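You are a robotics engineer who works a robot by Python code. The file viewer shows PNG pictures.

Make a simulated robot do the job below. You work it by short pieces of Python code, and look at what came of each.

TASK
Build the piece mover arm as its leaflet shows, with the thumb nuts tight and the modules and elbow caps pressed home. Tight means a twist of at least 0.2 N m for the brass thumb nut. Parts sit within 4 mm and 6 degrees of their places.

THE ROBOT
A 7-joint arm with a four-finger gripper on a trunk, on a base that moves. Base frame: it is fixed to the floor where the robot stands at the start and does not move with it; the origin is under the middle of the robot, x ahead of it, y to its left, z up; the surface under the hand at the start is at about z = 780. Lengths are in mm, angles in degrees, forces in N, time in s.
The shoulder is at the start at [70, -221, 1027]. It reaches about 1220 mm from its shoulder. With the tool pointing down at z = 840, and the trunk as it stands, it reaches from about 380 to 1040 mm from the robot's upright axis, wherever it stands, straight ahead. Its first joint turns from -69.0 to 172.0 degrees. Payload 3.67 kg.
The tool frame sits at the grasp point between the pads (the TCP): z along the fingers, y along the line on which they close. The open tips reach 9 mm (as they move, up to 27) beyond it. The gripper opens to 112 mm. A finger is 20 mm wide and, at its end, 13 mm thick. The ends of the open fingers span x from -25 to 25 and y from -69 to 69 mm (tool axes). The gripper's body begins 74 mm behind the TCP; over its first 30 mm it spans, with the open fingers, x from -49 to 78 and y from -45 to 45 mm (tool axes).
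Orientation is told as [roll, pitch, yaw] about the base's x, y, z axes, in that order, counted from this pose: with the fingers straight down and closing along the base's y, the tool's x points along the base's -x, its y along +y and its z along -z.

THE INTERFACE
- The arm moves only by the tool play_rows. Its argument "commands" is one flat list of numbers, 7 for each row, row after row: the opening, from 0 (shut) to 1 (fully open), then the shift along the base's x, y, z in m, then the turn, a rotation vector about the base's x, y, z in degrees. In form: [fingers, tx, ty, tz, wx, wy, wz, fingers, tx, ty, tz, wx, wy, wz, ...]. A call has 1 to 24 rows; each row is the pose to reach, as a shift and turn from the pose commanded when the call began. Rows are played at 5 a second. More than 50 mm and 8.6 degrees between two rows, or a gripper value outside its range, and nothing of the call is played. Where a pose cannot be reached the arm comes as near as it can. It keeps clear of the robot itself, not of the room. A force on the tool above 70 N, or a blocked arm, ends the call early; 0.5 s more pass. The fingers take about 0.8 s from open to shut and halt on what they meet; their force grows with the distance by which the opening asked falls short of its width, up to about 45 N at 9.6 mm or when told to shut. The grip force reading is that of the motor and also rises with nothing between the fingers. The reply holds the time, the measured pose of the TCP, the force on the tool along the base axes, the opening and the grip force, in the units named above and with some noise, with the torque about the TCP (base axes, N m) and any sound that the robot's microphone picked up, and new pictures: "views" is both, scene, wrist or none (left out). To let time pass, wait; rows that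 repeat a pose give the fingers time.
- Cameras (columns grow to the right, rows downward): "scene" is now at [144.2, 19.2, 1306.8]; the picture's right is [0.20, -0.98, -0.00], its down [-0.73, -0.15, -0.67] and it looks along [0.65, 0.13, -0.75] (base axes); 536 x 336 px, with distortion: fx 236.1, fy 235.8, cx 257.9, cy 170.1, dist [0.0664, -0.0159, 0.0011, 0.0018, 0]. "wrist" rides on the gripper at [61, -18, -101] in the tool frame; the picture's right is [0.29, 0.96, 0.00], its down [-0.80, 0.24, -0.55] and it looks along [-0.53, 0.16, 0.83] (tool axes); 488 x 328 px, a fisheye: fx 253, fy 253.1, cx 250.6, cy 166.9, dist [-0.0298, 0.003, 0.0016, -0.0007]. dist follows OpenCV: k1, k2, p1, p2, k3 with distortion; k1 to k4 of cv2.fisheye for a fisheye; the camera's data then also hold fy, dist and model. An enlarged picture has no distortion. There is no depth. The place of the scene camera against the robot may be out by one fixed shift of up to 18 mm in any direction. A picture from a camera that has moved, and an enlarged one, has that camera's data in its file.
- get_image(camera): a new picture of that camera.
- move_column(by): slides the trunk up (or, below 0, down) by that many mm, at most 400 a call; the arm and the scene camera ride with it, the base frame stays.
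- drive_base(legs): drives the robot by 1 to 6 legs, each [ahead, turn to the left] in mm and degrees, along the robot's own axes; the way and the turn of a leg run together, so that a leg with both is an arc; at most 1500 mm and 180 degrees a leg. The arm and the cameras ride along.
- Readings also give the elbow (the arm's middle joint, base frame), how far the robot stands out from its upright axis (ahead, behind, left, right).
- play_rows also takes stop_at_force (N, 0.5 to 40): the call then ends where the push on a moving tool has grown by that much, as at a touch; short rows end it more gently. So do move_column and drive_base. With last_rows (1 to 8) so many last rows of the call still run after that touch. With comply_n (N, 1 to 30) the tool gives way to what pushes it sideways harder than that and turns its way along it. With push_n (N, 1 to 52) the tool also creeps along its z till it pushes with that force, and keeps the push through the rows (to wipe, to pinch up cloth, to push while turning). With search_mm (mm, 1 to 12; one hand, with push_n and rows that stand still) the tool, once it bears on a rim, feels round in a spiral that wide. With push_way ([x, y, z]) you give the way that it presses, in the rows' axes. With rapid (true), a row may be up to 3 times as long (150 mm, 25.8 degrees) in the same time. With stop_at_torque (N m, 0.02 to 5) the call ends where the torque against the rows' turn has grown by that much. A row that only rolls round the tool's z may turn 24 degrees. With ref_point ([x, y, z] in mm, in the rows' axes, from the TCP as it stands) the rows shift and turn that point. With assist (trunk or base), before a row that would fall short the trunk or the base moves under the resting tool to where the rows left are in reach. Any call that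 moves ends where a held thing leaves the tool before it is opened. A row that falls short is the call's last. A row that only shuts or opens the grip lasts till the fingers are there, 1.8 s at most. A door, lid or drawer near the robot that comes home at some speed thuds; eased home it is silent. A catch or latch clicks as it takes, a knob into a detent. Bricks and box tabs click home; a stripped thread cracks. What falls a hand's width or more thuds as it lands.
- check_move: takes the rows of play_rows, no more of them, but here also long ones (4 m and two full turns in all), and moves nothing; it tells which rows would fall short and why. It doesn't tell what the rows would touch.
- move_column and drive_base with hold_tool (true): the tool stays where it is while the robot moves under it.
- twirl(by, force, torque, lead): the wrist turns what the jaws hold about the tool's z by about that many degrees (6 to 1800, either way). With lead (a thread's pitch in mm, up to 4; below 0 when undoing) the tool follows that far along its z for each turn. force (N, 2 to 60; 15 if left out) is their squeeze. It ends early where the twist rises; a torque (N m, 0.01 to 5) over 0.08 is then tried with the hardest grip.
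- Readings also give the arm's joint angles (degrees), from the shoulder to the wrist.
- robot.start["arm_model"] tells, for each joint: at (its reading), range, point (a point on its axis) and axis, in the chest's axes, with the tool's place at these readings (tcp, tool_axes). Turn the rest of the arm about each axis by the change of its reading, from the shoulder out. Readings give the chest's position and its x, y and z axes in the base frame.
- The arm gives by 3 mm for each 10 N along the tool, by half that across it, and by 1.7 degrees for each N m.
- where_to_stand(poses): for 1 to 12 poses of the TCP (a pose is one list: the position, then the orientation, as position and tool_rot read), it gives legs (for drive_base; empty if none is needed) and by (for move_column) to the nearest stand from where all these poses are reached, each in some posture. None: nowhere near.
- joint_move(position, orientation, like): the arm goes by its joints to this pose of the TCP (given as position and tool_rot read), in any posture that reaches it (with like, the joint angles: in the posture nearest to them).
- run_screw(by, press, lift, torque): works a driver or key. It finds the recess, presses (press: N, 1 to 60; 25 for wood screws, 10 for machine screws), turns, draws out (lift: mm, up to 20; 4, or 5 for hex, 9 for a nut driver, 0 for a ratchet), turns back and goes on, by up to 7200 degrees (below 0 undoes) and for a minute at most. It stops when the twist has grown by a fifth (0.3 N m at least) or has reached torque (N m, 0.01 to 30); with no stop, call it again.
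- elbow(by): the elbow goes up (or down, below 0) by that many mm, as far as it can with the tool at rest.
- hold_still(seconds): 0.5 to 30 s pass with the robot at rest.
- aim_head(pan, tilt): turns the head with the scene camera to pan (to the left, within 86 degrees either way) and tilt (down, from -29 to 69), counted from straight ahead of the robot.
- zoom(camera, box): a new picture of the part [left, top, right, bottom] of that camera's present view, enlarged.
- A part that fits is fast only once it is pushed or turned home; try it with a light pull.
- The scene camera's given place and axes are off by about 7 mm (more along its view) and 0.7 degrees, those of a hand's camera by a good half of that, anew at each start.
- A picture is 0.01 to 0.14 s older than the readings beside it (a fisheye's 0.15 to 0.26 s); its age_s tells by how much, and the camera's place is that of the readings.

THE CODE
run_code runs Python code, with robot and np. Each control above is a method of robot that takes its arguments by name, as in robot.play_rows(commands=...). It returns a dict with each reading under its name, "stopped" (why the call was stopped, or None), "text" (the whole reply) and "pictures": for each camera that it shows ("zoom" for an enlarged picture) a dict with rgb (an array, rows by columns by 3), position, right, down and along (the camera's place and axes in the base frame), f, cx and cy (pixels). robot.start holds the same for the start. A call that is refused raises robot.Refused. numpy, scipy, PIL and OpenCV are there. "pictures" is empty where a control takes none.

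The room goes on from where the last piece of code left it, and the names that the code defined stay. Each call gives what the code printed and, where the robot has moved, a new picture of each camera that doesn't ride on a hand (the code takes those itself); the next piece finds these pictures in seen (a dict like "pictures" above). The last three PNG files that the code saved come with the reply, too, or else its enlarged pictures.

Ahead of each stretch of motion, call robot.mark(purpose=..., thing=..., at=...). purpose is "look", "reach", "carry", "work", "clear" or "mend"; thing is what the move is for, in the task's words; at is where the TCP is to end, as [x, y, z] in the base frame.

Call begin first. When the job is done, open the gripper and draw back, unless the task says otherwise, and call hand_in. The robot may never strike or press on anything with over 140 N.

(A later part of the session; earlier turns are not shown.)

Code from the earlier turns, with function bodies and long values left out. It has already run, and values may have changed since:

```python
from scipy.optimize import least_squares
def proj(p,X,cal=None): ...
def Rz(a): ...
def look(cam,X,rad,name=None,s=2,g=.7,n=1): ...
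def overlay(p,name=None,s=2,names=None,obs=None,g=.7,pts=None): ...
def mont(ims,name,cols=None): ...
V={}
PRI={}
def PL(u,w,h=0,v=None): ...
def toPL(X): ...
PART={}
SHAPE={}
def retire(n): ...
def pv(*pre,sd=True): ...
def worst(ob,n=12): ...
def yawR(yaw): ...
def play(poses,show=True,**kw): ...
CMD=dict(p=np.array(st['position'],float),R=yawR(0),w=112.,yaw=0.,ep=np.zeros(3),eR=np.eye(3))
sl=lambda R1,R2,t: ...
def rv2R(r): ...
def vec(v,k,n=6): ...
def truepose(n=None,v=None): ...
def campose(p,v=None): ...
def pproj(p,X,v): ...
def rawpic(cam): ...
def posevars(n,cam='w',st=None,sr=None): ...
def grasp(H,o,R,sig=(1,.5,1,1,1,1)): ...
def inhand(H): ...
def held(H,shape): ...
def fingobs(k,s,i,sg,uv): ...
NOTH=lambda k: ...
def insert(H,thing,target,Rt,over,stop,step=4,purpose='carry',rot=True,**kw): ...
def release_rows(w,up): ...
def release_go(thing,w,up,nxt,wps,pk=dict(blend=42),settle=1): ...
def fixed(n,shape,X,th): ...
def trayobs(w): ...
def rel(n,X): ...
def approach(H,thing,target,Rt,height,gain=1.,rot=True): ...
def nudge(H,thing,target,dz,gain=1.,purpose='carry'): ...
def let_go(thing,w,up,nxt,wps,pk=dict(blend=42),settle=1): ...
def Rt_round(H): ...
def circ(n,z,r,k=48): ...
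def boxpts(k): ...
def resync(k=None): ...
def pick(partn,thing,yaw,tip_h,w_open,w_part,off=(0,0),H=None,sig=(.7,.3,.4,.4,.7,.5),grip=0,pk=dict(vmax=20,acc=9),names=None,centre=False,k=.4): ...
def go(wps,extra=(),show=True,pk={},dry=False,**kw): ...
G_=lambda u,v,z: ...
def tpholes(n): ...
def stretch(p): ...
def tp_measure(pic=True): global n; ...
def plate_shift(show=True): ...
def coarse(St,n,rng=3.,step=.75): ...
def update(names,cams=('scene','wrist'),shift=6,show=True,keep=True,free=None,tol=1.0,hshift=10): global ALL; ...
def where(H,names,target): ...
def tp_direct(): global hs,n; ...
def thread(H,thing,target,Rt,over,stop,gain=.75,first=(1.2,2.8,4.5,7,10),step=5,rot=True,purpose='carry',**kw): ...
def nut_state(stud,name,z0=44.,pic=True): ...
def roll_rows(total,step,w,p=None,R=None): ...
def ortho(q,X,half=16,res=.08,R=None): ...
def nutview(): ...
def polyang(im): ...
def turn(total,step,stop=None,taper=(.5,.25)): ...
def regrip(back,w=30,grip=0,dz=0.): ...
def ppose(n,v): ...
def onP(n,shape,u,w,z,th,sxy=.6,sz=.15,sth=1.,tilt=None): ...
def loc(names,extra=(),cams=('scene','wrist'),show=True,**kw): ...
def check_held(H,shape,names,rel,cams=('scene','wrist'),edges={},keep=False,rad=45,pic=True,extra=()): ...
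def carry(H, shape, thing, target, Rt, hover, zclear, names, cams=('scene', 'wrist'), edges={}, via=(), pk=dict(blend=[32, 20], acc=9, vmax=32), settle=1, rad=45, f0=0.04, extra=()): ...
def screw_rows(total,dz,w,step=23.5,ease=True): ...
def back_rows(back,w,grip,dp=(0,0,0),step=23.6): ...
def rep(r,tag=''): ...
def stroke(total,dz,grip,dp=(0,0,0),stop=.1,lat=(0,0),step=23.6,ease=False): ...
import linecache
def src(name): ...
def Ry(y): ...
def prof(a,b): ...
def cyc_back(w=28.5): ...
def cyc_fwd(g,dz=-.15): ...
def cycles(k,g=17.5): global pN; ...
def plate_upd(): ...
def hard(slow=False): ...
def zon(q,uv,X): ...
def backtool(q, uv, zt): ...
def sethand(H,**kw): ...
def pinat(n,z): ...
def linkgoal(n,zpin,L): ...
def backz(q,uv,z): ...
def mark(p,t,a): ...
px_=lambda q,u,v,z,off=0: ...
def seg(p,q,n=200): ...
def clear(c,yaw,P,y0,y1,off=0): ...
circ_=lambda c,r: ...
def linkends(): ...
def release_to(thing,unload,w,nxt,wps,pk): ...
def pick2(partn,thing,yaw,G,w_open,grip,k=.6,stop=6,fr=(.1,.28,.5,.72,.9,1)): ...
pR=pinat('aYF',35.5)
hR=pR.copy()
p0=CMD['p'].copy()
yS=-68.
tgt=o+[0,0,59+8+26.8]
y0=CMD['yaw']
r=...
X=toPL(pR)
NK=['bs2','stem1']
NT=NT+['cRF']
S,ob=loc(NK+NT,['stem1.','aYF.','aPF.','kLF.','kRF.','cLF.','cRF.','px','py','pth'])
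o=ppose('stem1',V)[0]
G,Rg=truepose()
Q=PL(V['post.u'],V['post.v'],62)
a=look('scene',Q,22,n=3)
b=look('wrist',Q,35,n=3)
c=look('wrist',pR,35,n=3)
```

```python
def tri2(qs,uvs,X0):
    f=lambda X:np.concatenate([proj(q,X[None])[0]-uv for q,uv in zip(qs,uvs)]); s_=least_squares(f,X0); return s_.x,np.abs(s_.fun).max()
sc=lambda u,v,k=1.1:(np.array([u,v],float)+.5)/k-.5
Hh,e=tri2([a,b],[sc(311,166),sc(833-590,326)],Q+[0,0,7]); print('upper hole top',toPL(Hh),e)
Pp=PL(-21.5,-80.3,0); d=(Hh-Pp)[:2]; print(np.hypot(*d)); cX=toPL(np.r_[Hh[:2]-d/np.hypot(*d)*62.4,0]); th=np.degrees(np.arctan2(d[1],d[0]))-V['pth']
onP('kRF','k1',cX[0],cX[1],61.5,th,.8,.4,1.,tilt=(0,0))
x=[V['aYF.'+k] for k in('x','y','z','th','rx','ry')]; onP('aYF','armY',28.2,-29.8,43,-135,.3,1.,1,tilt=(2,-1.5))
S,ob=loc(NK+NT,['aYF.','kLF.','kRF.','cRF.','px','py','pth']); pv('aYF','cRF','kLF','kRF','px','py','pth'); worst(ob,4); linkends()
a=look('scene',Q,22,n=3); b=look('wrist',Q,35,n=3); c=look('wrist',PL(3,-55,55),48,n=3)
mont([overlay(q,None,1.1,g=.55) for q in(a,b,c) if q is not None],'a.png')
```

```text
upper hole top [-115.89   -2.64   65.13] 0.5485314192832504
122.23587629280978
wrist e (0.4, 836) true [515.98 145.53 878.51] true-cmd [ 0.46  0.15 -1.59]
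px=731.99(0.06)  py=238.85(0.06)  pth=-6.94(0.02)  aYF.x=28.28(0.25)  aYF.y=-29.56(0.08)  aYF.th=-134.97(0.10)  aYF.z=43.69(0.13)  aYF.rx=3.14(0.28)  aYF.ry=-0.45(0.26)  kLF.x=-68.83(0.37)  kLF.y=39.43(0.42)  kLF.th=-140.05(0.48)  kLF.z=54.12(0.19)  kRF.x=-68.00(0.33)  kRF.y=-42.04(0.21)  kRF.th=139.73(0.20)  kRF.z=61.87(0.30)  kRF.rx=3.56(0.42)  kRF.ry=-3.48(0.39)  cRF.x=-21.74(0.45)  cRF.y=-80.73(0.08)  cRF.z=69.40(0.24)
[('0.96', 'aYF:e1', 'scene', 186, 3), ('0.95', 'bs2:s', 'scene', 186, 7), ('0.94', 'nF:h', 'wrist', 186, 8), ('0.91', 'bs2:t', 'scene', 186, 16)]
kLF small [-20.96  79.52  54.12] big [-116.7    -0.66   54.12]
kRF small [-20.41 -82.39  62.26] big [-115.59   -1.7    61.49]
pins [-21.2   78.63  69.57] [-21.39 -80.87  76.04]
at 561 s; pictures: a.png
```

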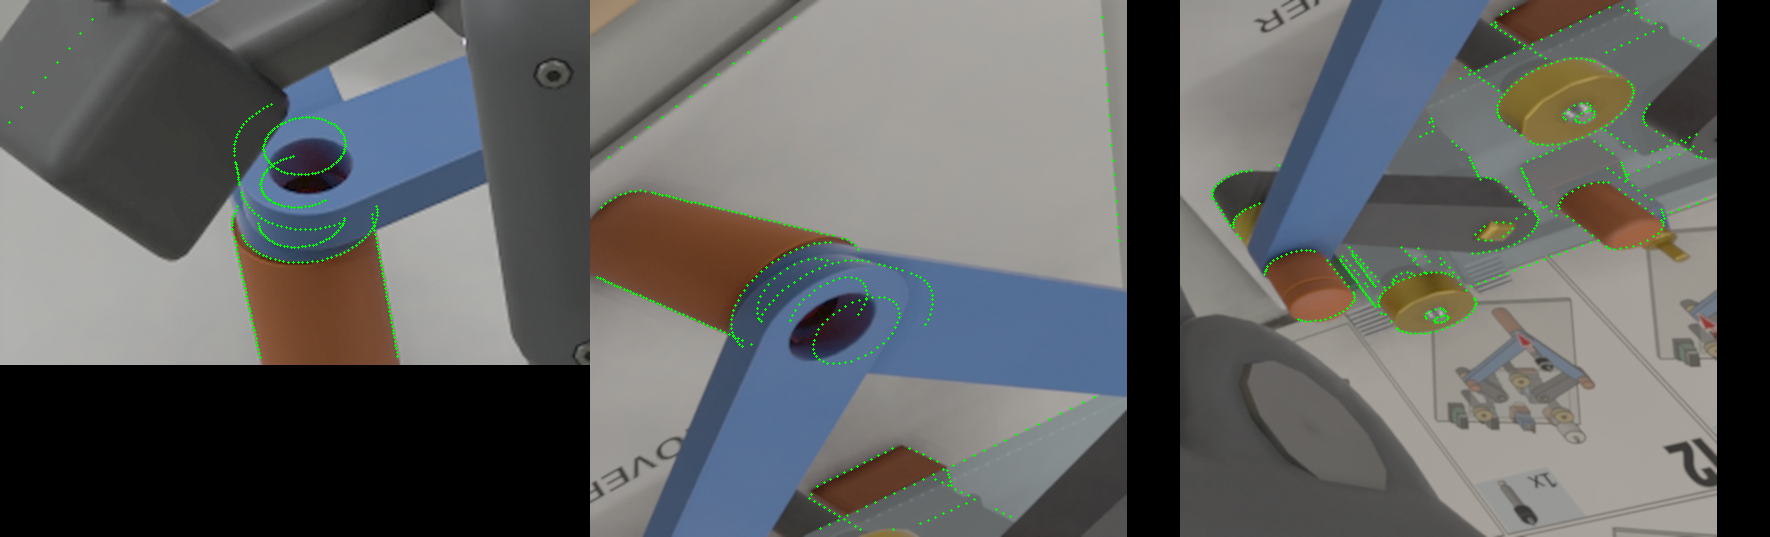

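```python
Z_=V['zp']+69.5; h1=backz(a,sc(311,166),Z_); h2=backz(b,sc(833-590,326),Z_); print(toPL(np.r_[h1,Z_]),toPL(np.r_[h2,Z_]))
Hh=(h1+h2)/2; Pp=PL(-21.6,-80.7,0)[:2]; d=Hh-Pp; print(np.hypot(*d)); cX=toPL(np.r_[Hh-d/np.hypot(*d)*62.4,0]); th=np.degrees(np.arctan2(d[1],d[0]))-V['pth']
onP('kRF','k1',cX[0],cX[1],61.7,th,.8,.1,1.)
S,ob=loc(NK+NT,['kLF.x','kLF.y','kLF.th','kRF.']); pv('kLF','kRF'); worst(ob,4); linkends()
a=look('scene',Q,22,n=3); b=look('wrist',Q,25,n=3); c=look('wrist',PL(3,-55,55),40,n=3)
mont([overlay(q,None,1.1,g=.55) for q in(a,b,c) if q is not None],'a.png')
```

```text
[-120.58   -5.68   69.5 ] [-120.41   -5.16   69.5 ]
124.28476935690608
wrist e (0.37, 887) true [515.98 145.54 878.51] true-cmd [ 0.46  0.15 -1.59]
kLF.x=-68.80(0.34)  kLF.y=39.45(0.40)  kLF.th=-140.05(0.48)  kLF.z=54.12(0.19)  kRF.x=-72.70(0.28)  kRF.y=-44.16(0.22)  kRF.th=142.37(0.23)  kRF.z=61.70(0.10)  kRF.rx=2.88(0.22)  kRF.ry=-0.20(0.31)
[('1.06', 'kRF:e2', 'scene', 186, 4), ('0.90', 'nF:h', 'wrist', 186, 8), ('0.88', 'bs2:t', 'scene', 186, 16), ('0.75', 'posth', 'scene', 186, 9)]
kLF small [-20.94  79.55  54.12] big [-116.67   -0.64   54.12]
kRF small [-23.28 -82.21  59.96] big [-122.11   -6.1    63.44]
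pins [-21.2   78.63  69.57] [-21.39 -80.87  76.04]
at 561 s; pictures: a.png
```

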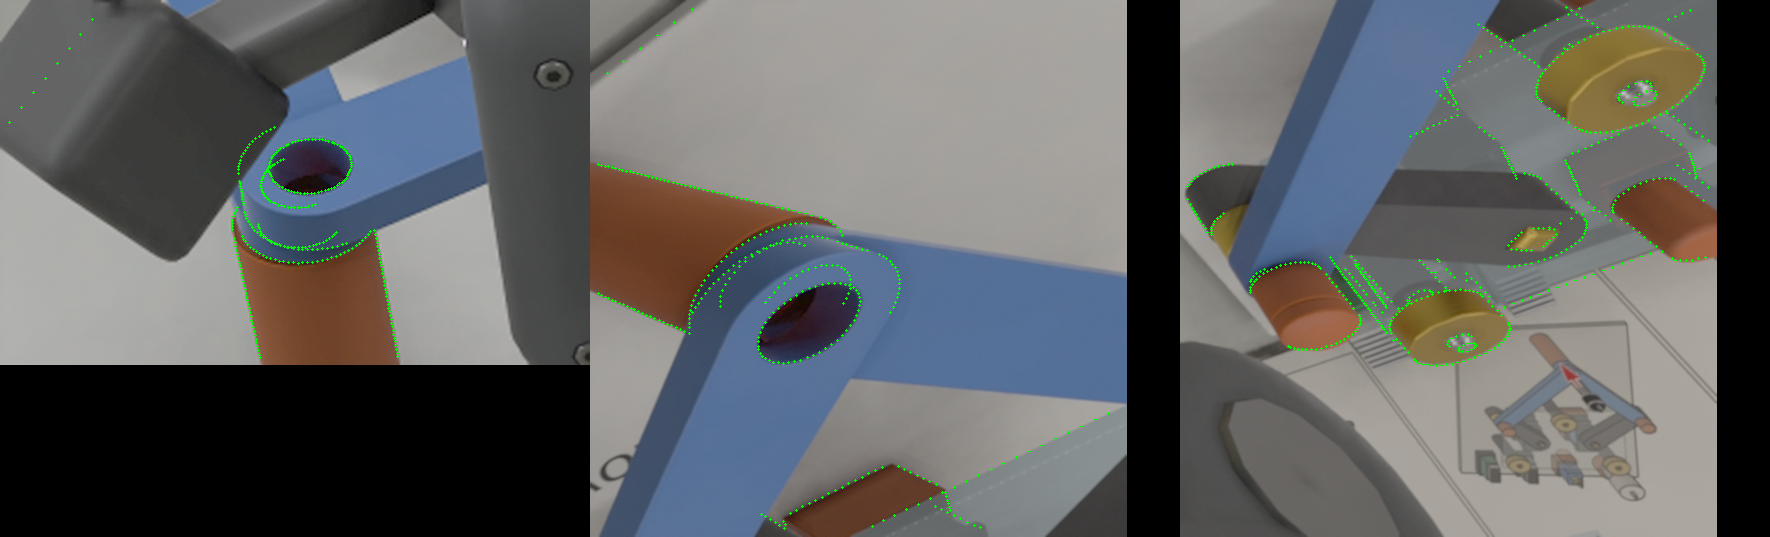

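```python
o=ppose('stem1',V)[0]; G=o+[0,0,44.6+3.0+26.4]
r=pick2('stem1','stem',yS,G,28,11.7,k=.6,fr=(.15,.42,.72,.92,1))
if not r['stopped'] and 14<r['opening']<20:
    loc(['stem1']+NT); retire('stem1'); Gt,Rg=truepose(); Ho=Rg.T@(o-Gt); print('in hand',Ho); Ho[:2]=0
    grasp('Hst',Ho,np.diag([1.,-1,-1]),(.4,.4,.6,.7,.7,.01)); resync(.25)
    RtS=yawR(yS)@np.diag([1.,-1,-1]); U=PL(-121,-5.6,70.5)
    n=carry('Hst','stem','stem',U,RtS,12,949,NT,rad=45,f0=.0,pk=dict(blend=[30,6],acc=6,vmax=22))
    if n:
        o,R=ppose(n,V); a=look('wrist',o+[0,0,5],28,n=2); b=look('scene',o+[0,0,15],40,n=2)
        mont([overlay(a,None,1.3,g=.6),overlay(b,None,1.7,g=.6)],'a.png')
```

```text
down t 562.1 pos [512.6, 144.6, 860.3] F [0.3, -1.1, 0.3] Tq [-0.02, 0.02, 0.02] open 27.8 j7 -13.6 elbz 1206.0 None []
grip t 562.6 pos [512.7, 144.4, 860.1] F [-0.1, 0.4, -0.4] Tq [-0.01, 0.0, -0.01] open 17.2 j7 -13.6 elbz 1206.2 None []
gf 19.8
wrist e (0.43, 634) true [514.26 144.34 859.54] true-cmd [-0.92 -0.96 -0.76]
in hand [ 0.36  1.05 73.24]
t 566.7 pos [611.6, 246.1, 943.0] rot [-0.1, -0.1, -68.1] F [-0.7, -0.3, 0.9] Tq [-0.03, 0.01, 0.0] open 17.2 gf 20.0 j7 -24.9 chestz 1025.2 | None ["joints allow a turn about the tool's z of: [220.0, -150.0]"]
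e (0.44, 698) true [610.87 246.79 943.28] part-target (plate axes) [-0.54 -0.92 13.11] tilt [-0.11  0.06 57.3 ] yaw 118.83
  in hand [ 0.34  0.15 72.48 -0.34 -0.12  0.  ]
  true-cmd (plate axes) [-0.19 -1.14  0.35]
at 567 s; pictures: scene, a.png
```

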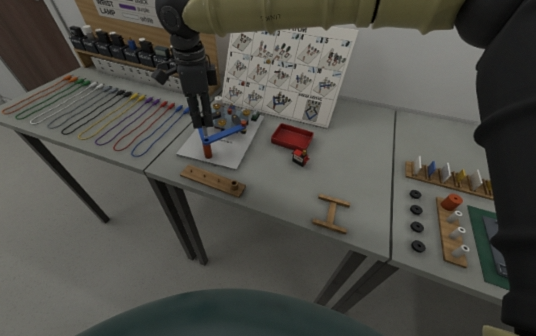

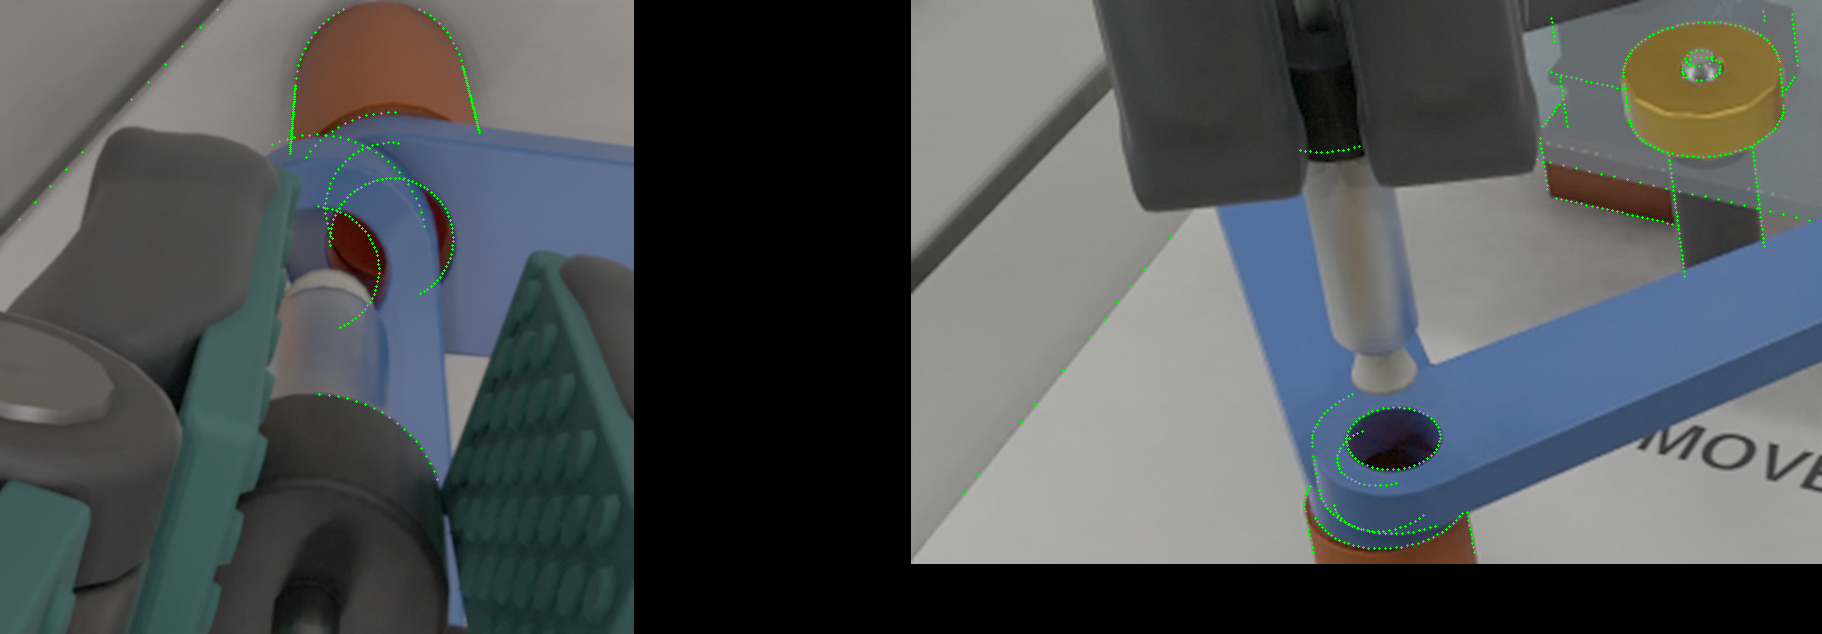

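```python
o,R=ppose(n,V); print('cup z in part',zon(b,sc(1384-911,373,1.7),o-[0,0,20]))
V.update({'cup.z':0.,'cup.D':9.,'stem.d':11.9}); PRI.update({'cup.z':(0,2),'cup.D':(9,.4)})
SHAPE['stem']=SHAPE['stem'][:2]+[('s','cyl',(0,0,9),('stem.d',35.6),'side'),('c','cyl',(0,0,'cup.z'),('cup.D',.6),'sil')]
V['Hst_2']=73.3; PRI['Hst_2']=(73.3,.4); onP('kRF','k1',V['kRF.x']+1,V['kRF.y']+.5,61.6,V['kRF.th'],1.,.6,1.,tilt=(1,0))
n=check_held('Hst','stem',NT,U,rad=45,pic=False,extra=['cup.','kRF.','kLF.x','kLF.y','kLF.th','aYF.','cRF.']); pv('cup','kRF','aYF','cRF'); linkends()
o,R=ppose(n,V); print('tip',toPL(o+R@[0,0,V['cup.z']])); ok,Rk=ppose('kRF',V); print('upper hole top',toPL(ok+Rk@[62.4,0,7.73]))
a=look('wrist',o+[0,0,-8],24,n=2); b=look('scene',o+[0,0,0],25,n=2)
mont([overlay(a,None,1.3,g=.6),overlay(b,None,1.6,g=.6)],'a.png')
```

```text
cup z in part (np.float64(18.89999999999981), np.float64(0.4957380979491307))
e (0.45, 746) true [610.81 246.9  943.1 ] part-target (plate axes) [ 0.27 -0.46 12.04] tilt [-1.09 -0.82 57.28] yaw 118.81
  in hand [ 0.29  1.06 73.37 -1.59  0.22 -0.  ]
aYF.x=28.19(0.27)  aYF.y=-29.61(0.15)  aYF.th=-134.85(0.10)  aYF.z=43.85(0.23)  aYF.rx=2.94(0.40)  aYF.ry=-0.55(0.38)  kRF.x=-70.89(0.08)  kRF.y=-42.49(0.10)  kRF.th=143.64(0.10)  kRF.z=61.79(0.20)  kRF.rx=3.07(0.31)  kRF.ry=-1.01(0.29)  cRF.x=-21.25(0.43)  cRF.y=-80.83(0.19)  cRF.z=69.21(0.36)  cup.z=-0.42(0.16)  cup.D=9.00(0.10)
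kLF small [-20.94  79.58  54.12] big [-116.62   -0.66   54.12]
kRF small [-20.63 -79.45  60.69] big [-121.14   -5.53   62.88]
pins [-21.2   78.63  69.57] [-21.43 -80.91  76.28]
tip [-120.72   -6.05   82.12]
upper hole top [-121.28   -5.94   70.6 ]
at 567 s; pictures: z.png, a.png
```

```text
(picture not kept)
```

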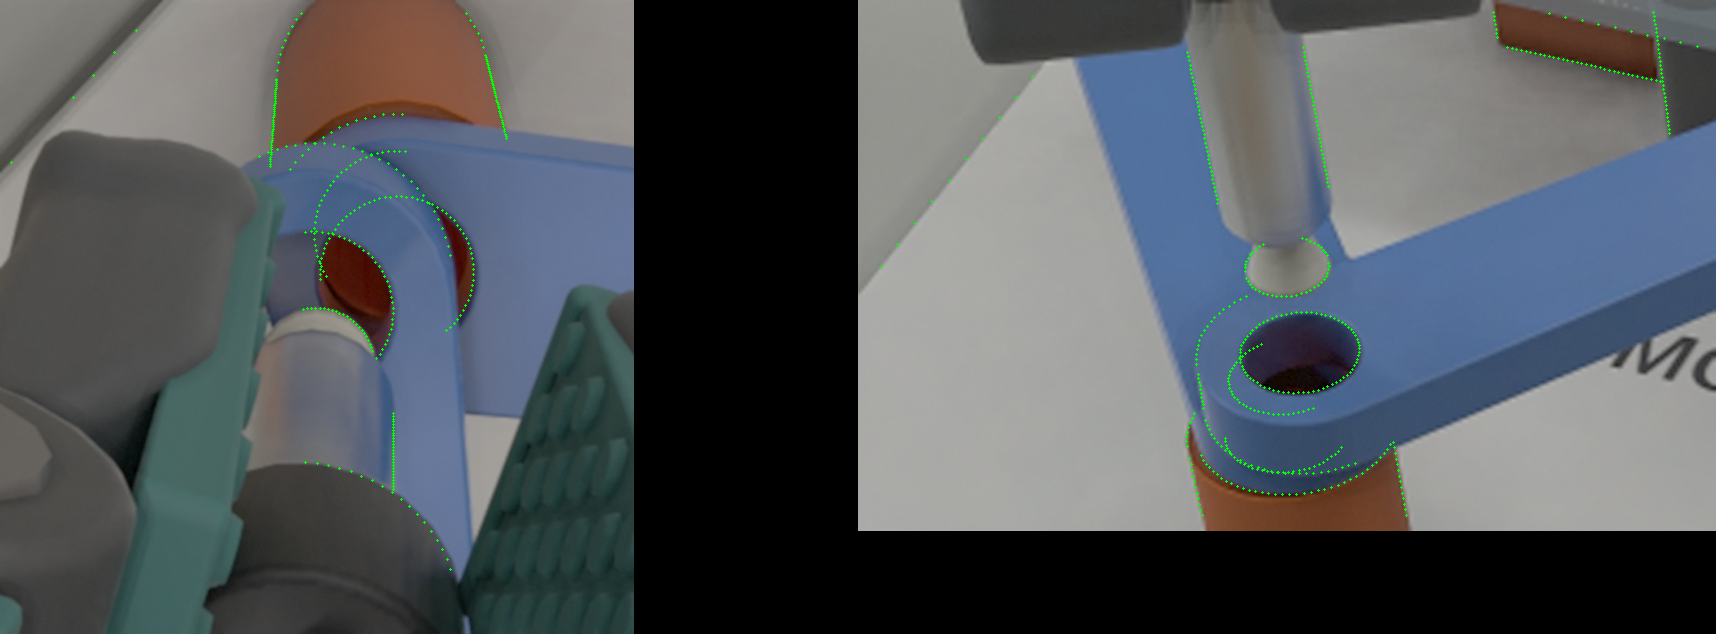

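```python
resync(); Ho,Hr=inhand('Hst'); Rd=RtS@Hr.T; Rd=sl(CMD['R'],Rd,.85); tipo=Ho+Hr@[0,0,V['cup.z']]
p0=CMD['p'].copy(); R0_=CMD['R']; T0=p0+R0_@tipo
A=PL(-121.2,-5.8,65.8); B=PL(-116.9,.2,65.6); print(toPL(T0))
mark('carry','stem',B-Rd@tipo)
pts=[(T0+(A-T0)*[1,1,0]*.5-[0,0,2.5],.5),(A+[0,0,9.5],1),(A+[0,0,5],1),(A+[0,0,1.3],1),(A+(B-A)*.05,1),(A+(B-A)*.4,1),(A+(B-A)*.8,1),(B,1)]
r=play([(X-sl(R0_,Rd,f)@tipo,sl(R0_,Rd,f),CMD['w']) for X,f in pts],stop_at_force=5)
V['kRF.x']+=1.4; V['kRF.y']+=2; V['kRF.th']-=2.2
for k in('x','y','th'): PRI['kRF.'+k]=(V['kRF.'+k],1.)
n=check_held('Hst','stem',NT,B,rad=45,pic=False,extra=['kRF.','kLF.x','kLF.y','kLF.th']); linkends()
o,R=ppose(n,V); print('tip',toPL(o+R@[0,0,V['cup.z']])); ok,Rk=ppose('kRF',V); print('upper hole top',toPL(ok+Rk@[62.4,0,7.73]))
a=look('wrist',o+[0,0,0],24,n=2); b=look('scene',o+[0,0,5],25,n=2)
mont([overlay(a,None,1.3,g=.6),overlay(b,None,1.6,g=.6)],'a.png')
```

```text
[-120.72   -6.05   82.12]
t 568.6 pos [614.9, 256.0, 926.9] rot [-1.2, -0.4, -68.1] F [-0.5, 0.0, -1.0] Tq [-0.03, -0.01, 0.01] open 17.2 gf 19.9 j7 -25.5 chestz 1025.2 | None ["joints allow a turn about the tool's z of: [220.0, -150.0]"]
e (0.39, 556) true [615.79 254.63 926.2 ] part-target (plate axes) [-0.66  0.49  1.39] tilt [-0.62  1.16 57.28] yaw 118.79
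  in hand [-0.16  1.   72.01 -1.36 -0.91 -0.  ]
kLF small [-21.1   79.61  54.12] big [-116.54   -0.92   54.12]
kRF small [-22.15 -79.81  61.68] big [-119.19   -1.39   64.18]
pins [-21.2   78.63  69.57] [-21.43 -80.91  76.28]
tip [-117.56    0.69   66.57]
upper hole top [-119.03   -1.43   71.91]
at 569 s; pictures: scene, z.png, a.png
```

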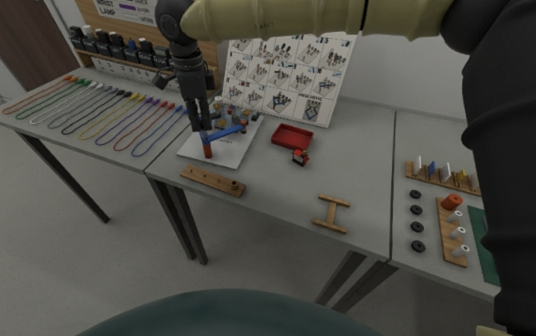

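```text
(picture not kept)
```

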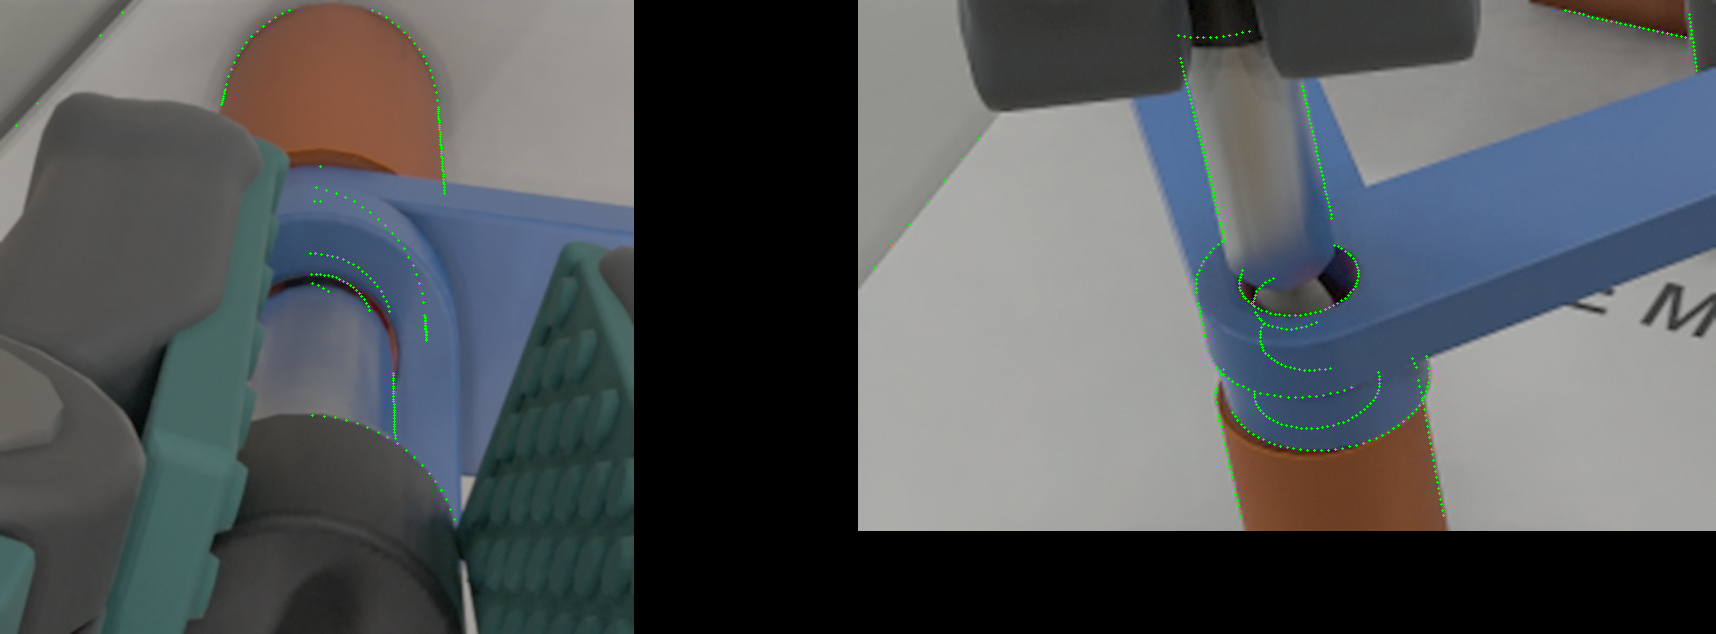

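```python
sethand('Hst',i0=.2,i1=1.0,i2=73.3,i3=-1.5,i4=0.)
Gt,Rg=truepose(); Ho,Hr=inhand('Hst'); print('tip',toPL(Gt+Rg@(Ho+Hr@[0,0,V['cup.z']])),'axis',Rz(V['pth']).T@(Rg@Hr)[:,2]*57.3)
E=PL(-117.1,-.2,69.5-44.6)
r=thread('Hst','stem',E,RtS,2.5,7,gain=.8,first=(1.2,2.6,4.2,6,8,10.5,14),step=5,rot=False); print([l for l in r['text'].split('\n') if 'heard' in l])
V['kRF.x']+=.7; V['kRF.y']+=.6; V['kRF.th']-=.7
n=check_held('Hst','stem',NT,E,rad=45,pic=False)
a=look('wrist',Q+[0,0,5],30,n=2); b=look('scene',Q+[0,0,8],30,n=2)
mont([overlay(a,None,1.3,g=.6),overlay(b,None,1.6,g=.6)],'a.png')
```

```text
tip [-117.76    0.98   65.28] axis [-0.31  0.3  57.3 ]
t 572.1 pos [615.1, 254.8, 886.2] rot [-1.2, -0.2, -68.1] F [1.0, 0.0, 1.3] Tq [0.01, 0.02, 0.01] open 17.2 gf 19.4 j7 -24.7 chestz 1025.2 | stopped in row 13: the force on the tool changed by as much as was asked; the commanded pose now lies on the row's line, as far along as the tool got ["joints allow a turn about the tool's z of: [220.0, -150.0]", "stopped in row 13: the force on the tool changed by as much as was asked; the commanded pose now lies on the row's line, as far along as the tool got"]
[]
e (0.39, 469) true [616.23 253.06 886.05] part-target (plate axes) [0.12 0.05 0.79] tilt [-0.08  0.08 57.3 ] yaw 118.86
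  in hand [ 0.16  1.19 73.16 -1.32  0.07 -0.  ]
at 572 s; pictures: scene, z.png, a.png
```

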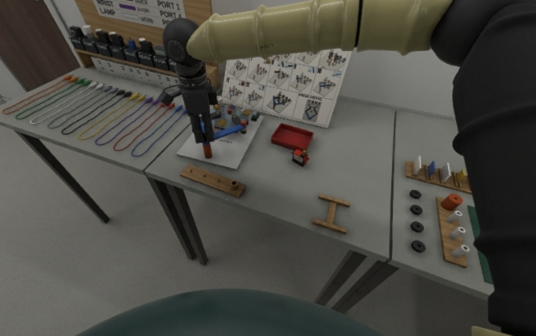

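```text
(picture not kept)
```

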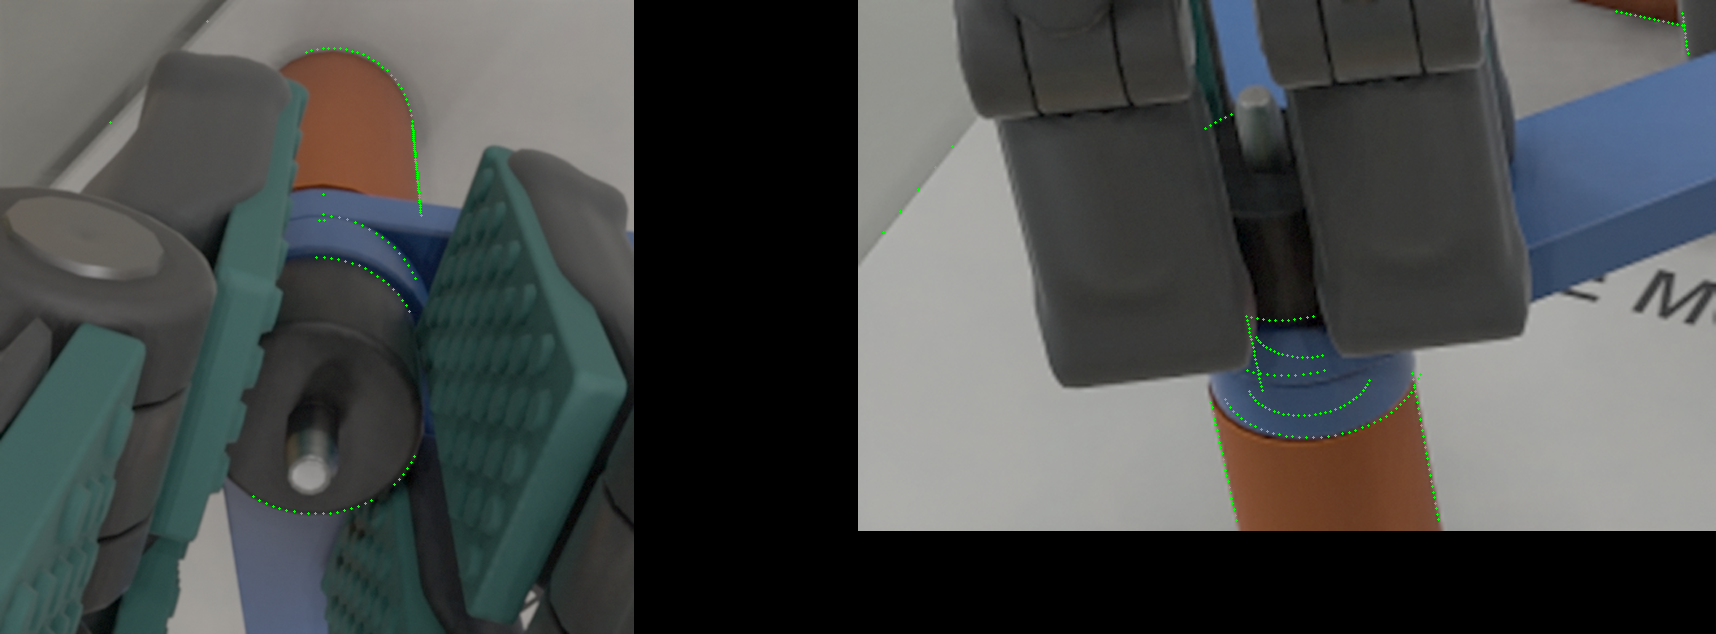

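```python
mark('work','stem',CMD['p']-[0,0,1]); p0=CMD['p'].copy()
r=play([(p0-[0,0,z],CMD['R'],CMD['w']) for z in(2.,4,5.5)],stop_at_force=13); print([l for l in r['text'].split('\n') if 'heard' in l])
n=check_held('Hst','stem',NT,E,rad=45,pic=False)
```

```text
t 572.9 pos [615.0, 254.8, 886.0] rot [-1.2, -0.2, -68.0] F [-2.5, -2.0, 12.3] Tq [-0.03, 0.05, 0.0] open 17.2 gf 19.6 j7 -24.9 chestz 1025.6 | None ["joints allow a turn about the tool's z of: [220.0, -150.0]"]
[]
e (0.35, 383) true [615.97 253.41 885.84] part-target (plate axes) [-0.11  0.3   0.58] tilt [-0.13  0.13 57.3 ] yaw 118.80
  in hand [ 0.15  1.19 73.16 -1.32  0.07 -0.  ]
at 573 s; pictures: scene, z.png
```

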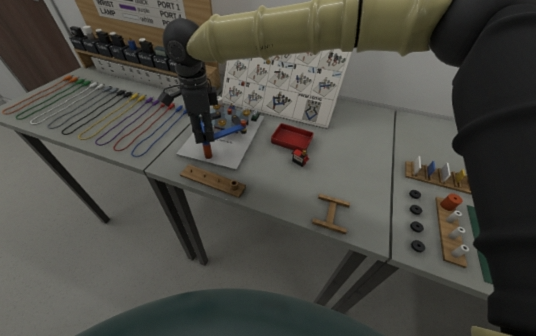

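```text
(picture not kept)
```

```python
p0=CMD['p'].copy(); R=CMD['R']; tgt=np.array([610,110,985.]); mark('clear','stem',tgt)
r=play([(p0+[0,0,4.6],R,CMD['w']),(p0+[0,0,5.3],R,30)],show=False); rep(r)
for k in list(PART):
    if PART[k].get('held'): retire(k)
r=go([(np.r_[p0[:2],950],yS+4,45),(tgt,-35,90)],extra=[None],pk=dict(blend=28))
onP('stF_','stem',-117.2,0,25.2,0,.5,.8)
onP('kRF','k1',-69.3,-40.1,61.8,140.2,.8,.6,1.,tilt=(1,0)); onP('kLF','k2',-68.9,39.7,54.1,-140.4,.8,.4,1.,tilt=(0,0))
onP('aYF','armY',28.2,-29.8,42.8,-135,.3,1.2,1,tilt=(1.5,-.5)); onP('aPF','armP',28.7,30.1,42.3,135,.3,1.2,1,tilt=(0,0))
NT=NT+['stF_']
S,ob=loc(['bs2']+NT,[]); S,ob=loc(['bs2']+NT,['stF_.','aYF.','aPF.','kLF.','kRF.','cLF.','cRF.','nL.','nR.','nF.','px','py','pth']); pv('stF_','aYF','aPF','kLF','kRF','cLF','cRF','nL','nR','nF','px','py','pth'); worst(ob,4); linkends()
b=look('wrist',PL(-10,0,50),150); a=look('scene',PL(-15,0,50),115,n=2)
mont([overlay(b,None,1.3),overlay(a,None,1.7)],'a.png')
```

```text
t 573.6 pos [616.4, 252.9, 885.4] F [0.2, -1.2, 3.6] Tq [-0.08, -0.11, -0.01] open 30.1 j7 -25.3 elbz 1191.9 None []
t 576.1 pos [610.8, 109.1, 985.9] rot [0.0, 0.2, -34.8] F [0.4, -0.4, 0.1] Tq [0.02, -0.05, 0.0] open 90.0 gf 0.0 j7 -60.6 chestz 1025.6 | None ["joints allow a turn about the tool's z of: [270.0, -110.0]"]
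wrist e (0.47, 509) true [611.06 110.29 984.53] true-cmd [ 1.06  0.29 -0.47]
wrist e (0.34, 722) true [610.13 108.9  984.25] true-cmd [ 0.13 -1.1  -0.75]
px=731.00(0.18)  py=237.94(0.09)  pth=-6.90(0.04)  nR.x=72.20(0.15)  nR.y=-54.94(0.09)  nR.z=41.03(0.11)  nF.x=-5.56(0.13)  nF.y=0.34(0.11)  nF.z=40.91(0.17)  nL.x=72.42(0.17)  nL.y=55.09(0.11)  nL.z=40.96(0.14)  aYF.x=28.42(0.12)  aYF.y=-29.51(0.08)  aYF.th=-133.26(0.07)  aYF.z=41.89(0.13)  aPF.x=28.92(0.25)  aPF.y=30.14(0.17)  aPF.th=134.99(0.99)  aPF.z=41.97(0.23)  aYF.rx=1.86(0.20)  aYF.ry=0.11(0.21)  aPF.rx=0.57(0.85)  aPF.ry=2.37(0.77)  kLF.x=-69.53(0.42)  kLF.y=39.07(0.50)  kLF.th=-140.25(0.60)  kLF.z=54.03(0.38)  kRF.x=-69.80(0.21)  kRF.y=-40.51(0.27)  kRF.th=139.92(0.30)  kRF.z=61.99(0.42)  kRF.rx=0.07(1.08)  kRF.ry=0.25(0.90)  cLF.x=-21.21(0.16)  cLF.y=79.25(0.17)  cLF.z=61.70(0.18)  cRF.x=-19.55(0.16)  cRF.y=-81.34(0.08)  cRF.z=69.25(0.20)  stF_.x=-116.67(0.08)  stF_.y=-1.37(0.10)  stF_.z=25.58(0.15)  kLF.rx=0.15(0.83)  kLF.ry=0.82(0.68)
[('1.14', 'aPF:s', 'wrist', 194, 6), ('0.94', 'kRF:e1', 'wrist', 194, 8), ('0.88', 'pumpF:h', 'scene', 194, 73), ('0.86', 'bs2:s', 'scene', 194, 7)]
kLF small [-21.53  79.    53.45] big [-117.53   -0.85   54.61]
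kRF small [-22.06 -80.68  61.74] big [-117.54   -0.33   62.25]
pins [-19.32  79.29  71.78] [-19.42 -81.54  75.81]
at 576 s; pictures: scene, a.png
```

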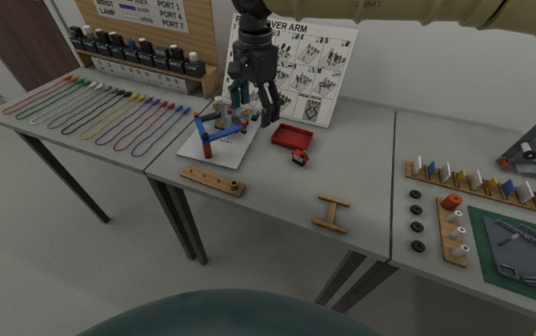

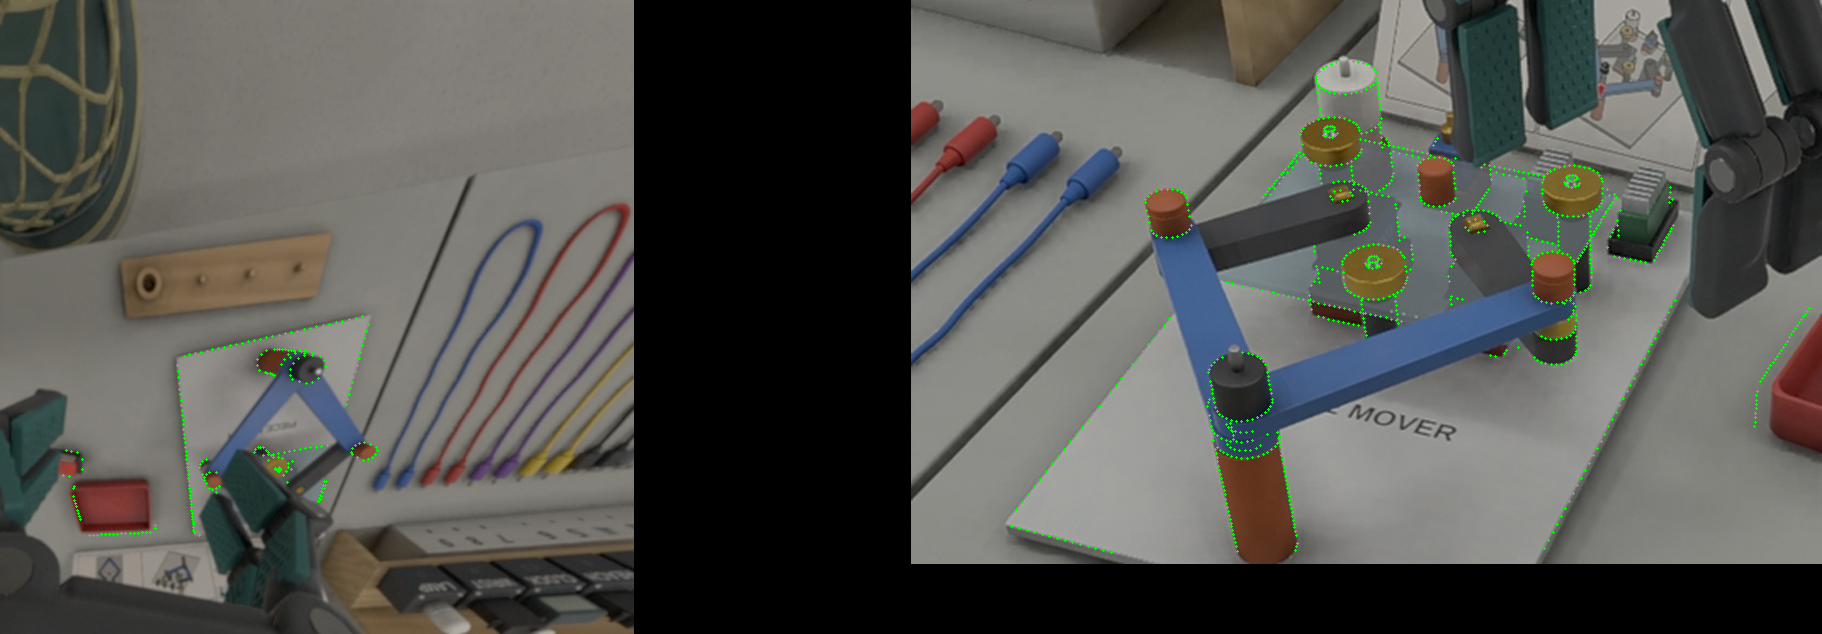

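```python
old={k:V[k] for k in('tray0.x','tray0.y','tray0.th','bs2.x','bs2.y','bs2.th')}
t=look('scene',ppose('tray0',V)[0]+[-30,0,20],95,n=2)
a=look('scene',PL(-21,-80,62),20,n=3); b=look('scene',PL(-21,80,58),20,n=3); c=look('scene',PL(-117,0,66),20,n=3)
mont([overlay(t,None,1.8,g=.7)],'a.png'); mont([overlay(q,None,1.05,g=.6,names=['plate']) for q in(b,c,a)],'b.png')
ks=sorted([k for k in linecache.cache if k.startswith('code')],key=lambda k:int(k[4:]))
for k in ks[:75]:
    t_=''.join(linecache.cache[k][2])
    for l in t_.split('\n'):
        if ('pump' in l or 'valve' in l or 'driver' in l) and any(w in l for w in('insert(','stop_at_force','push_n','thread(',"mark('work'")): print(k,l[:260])
```

```text
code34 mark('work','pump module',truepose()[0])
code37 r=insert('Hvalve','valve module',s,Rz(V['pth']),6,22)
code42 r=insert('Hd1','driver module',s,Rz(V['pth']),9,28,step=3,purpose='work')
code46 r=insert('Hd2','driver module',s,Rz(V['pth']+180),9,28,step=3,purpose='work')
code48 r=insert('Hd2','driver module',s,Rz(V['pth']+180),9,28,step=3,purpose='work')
at 576 s; pictures: a.png, b.png
```

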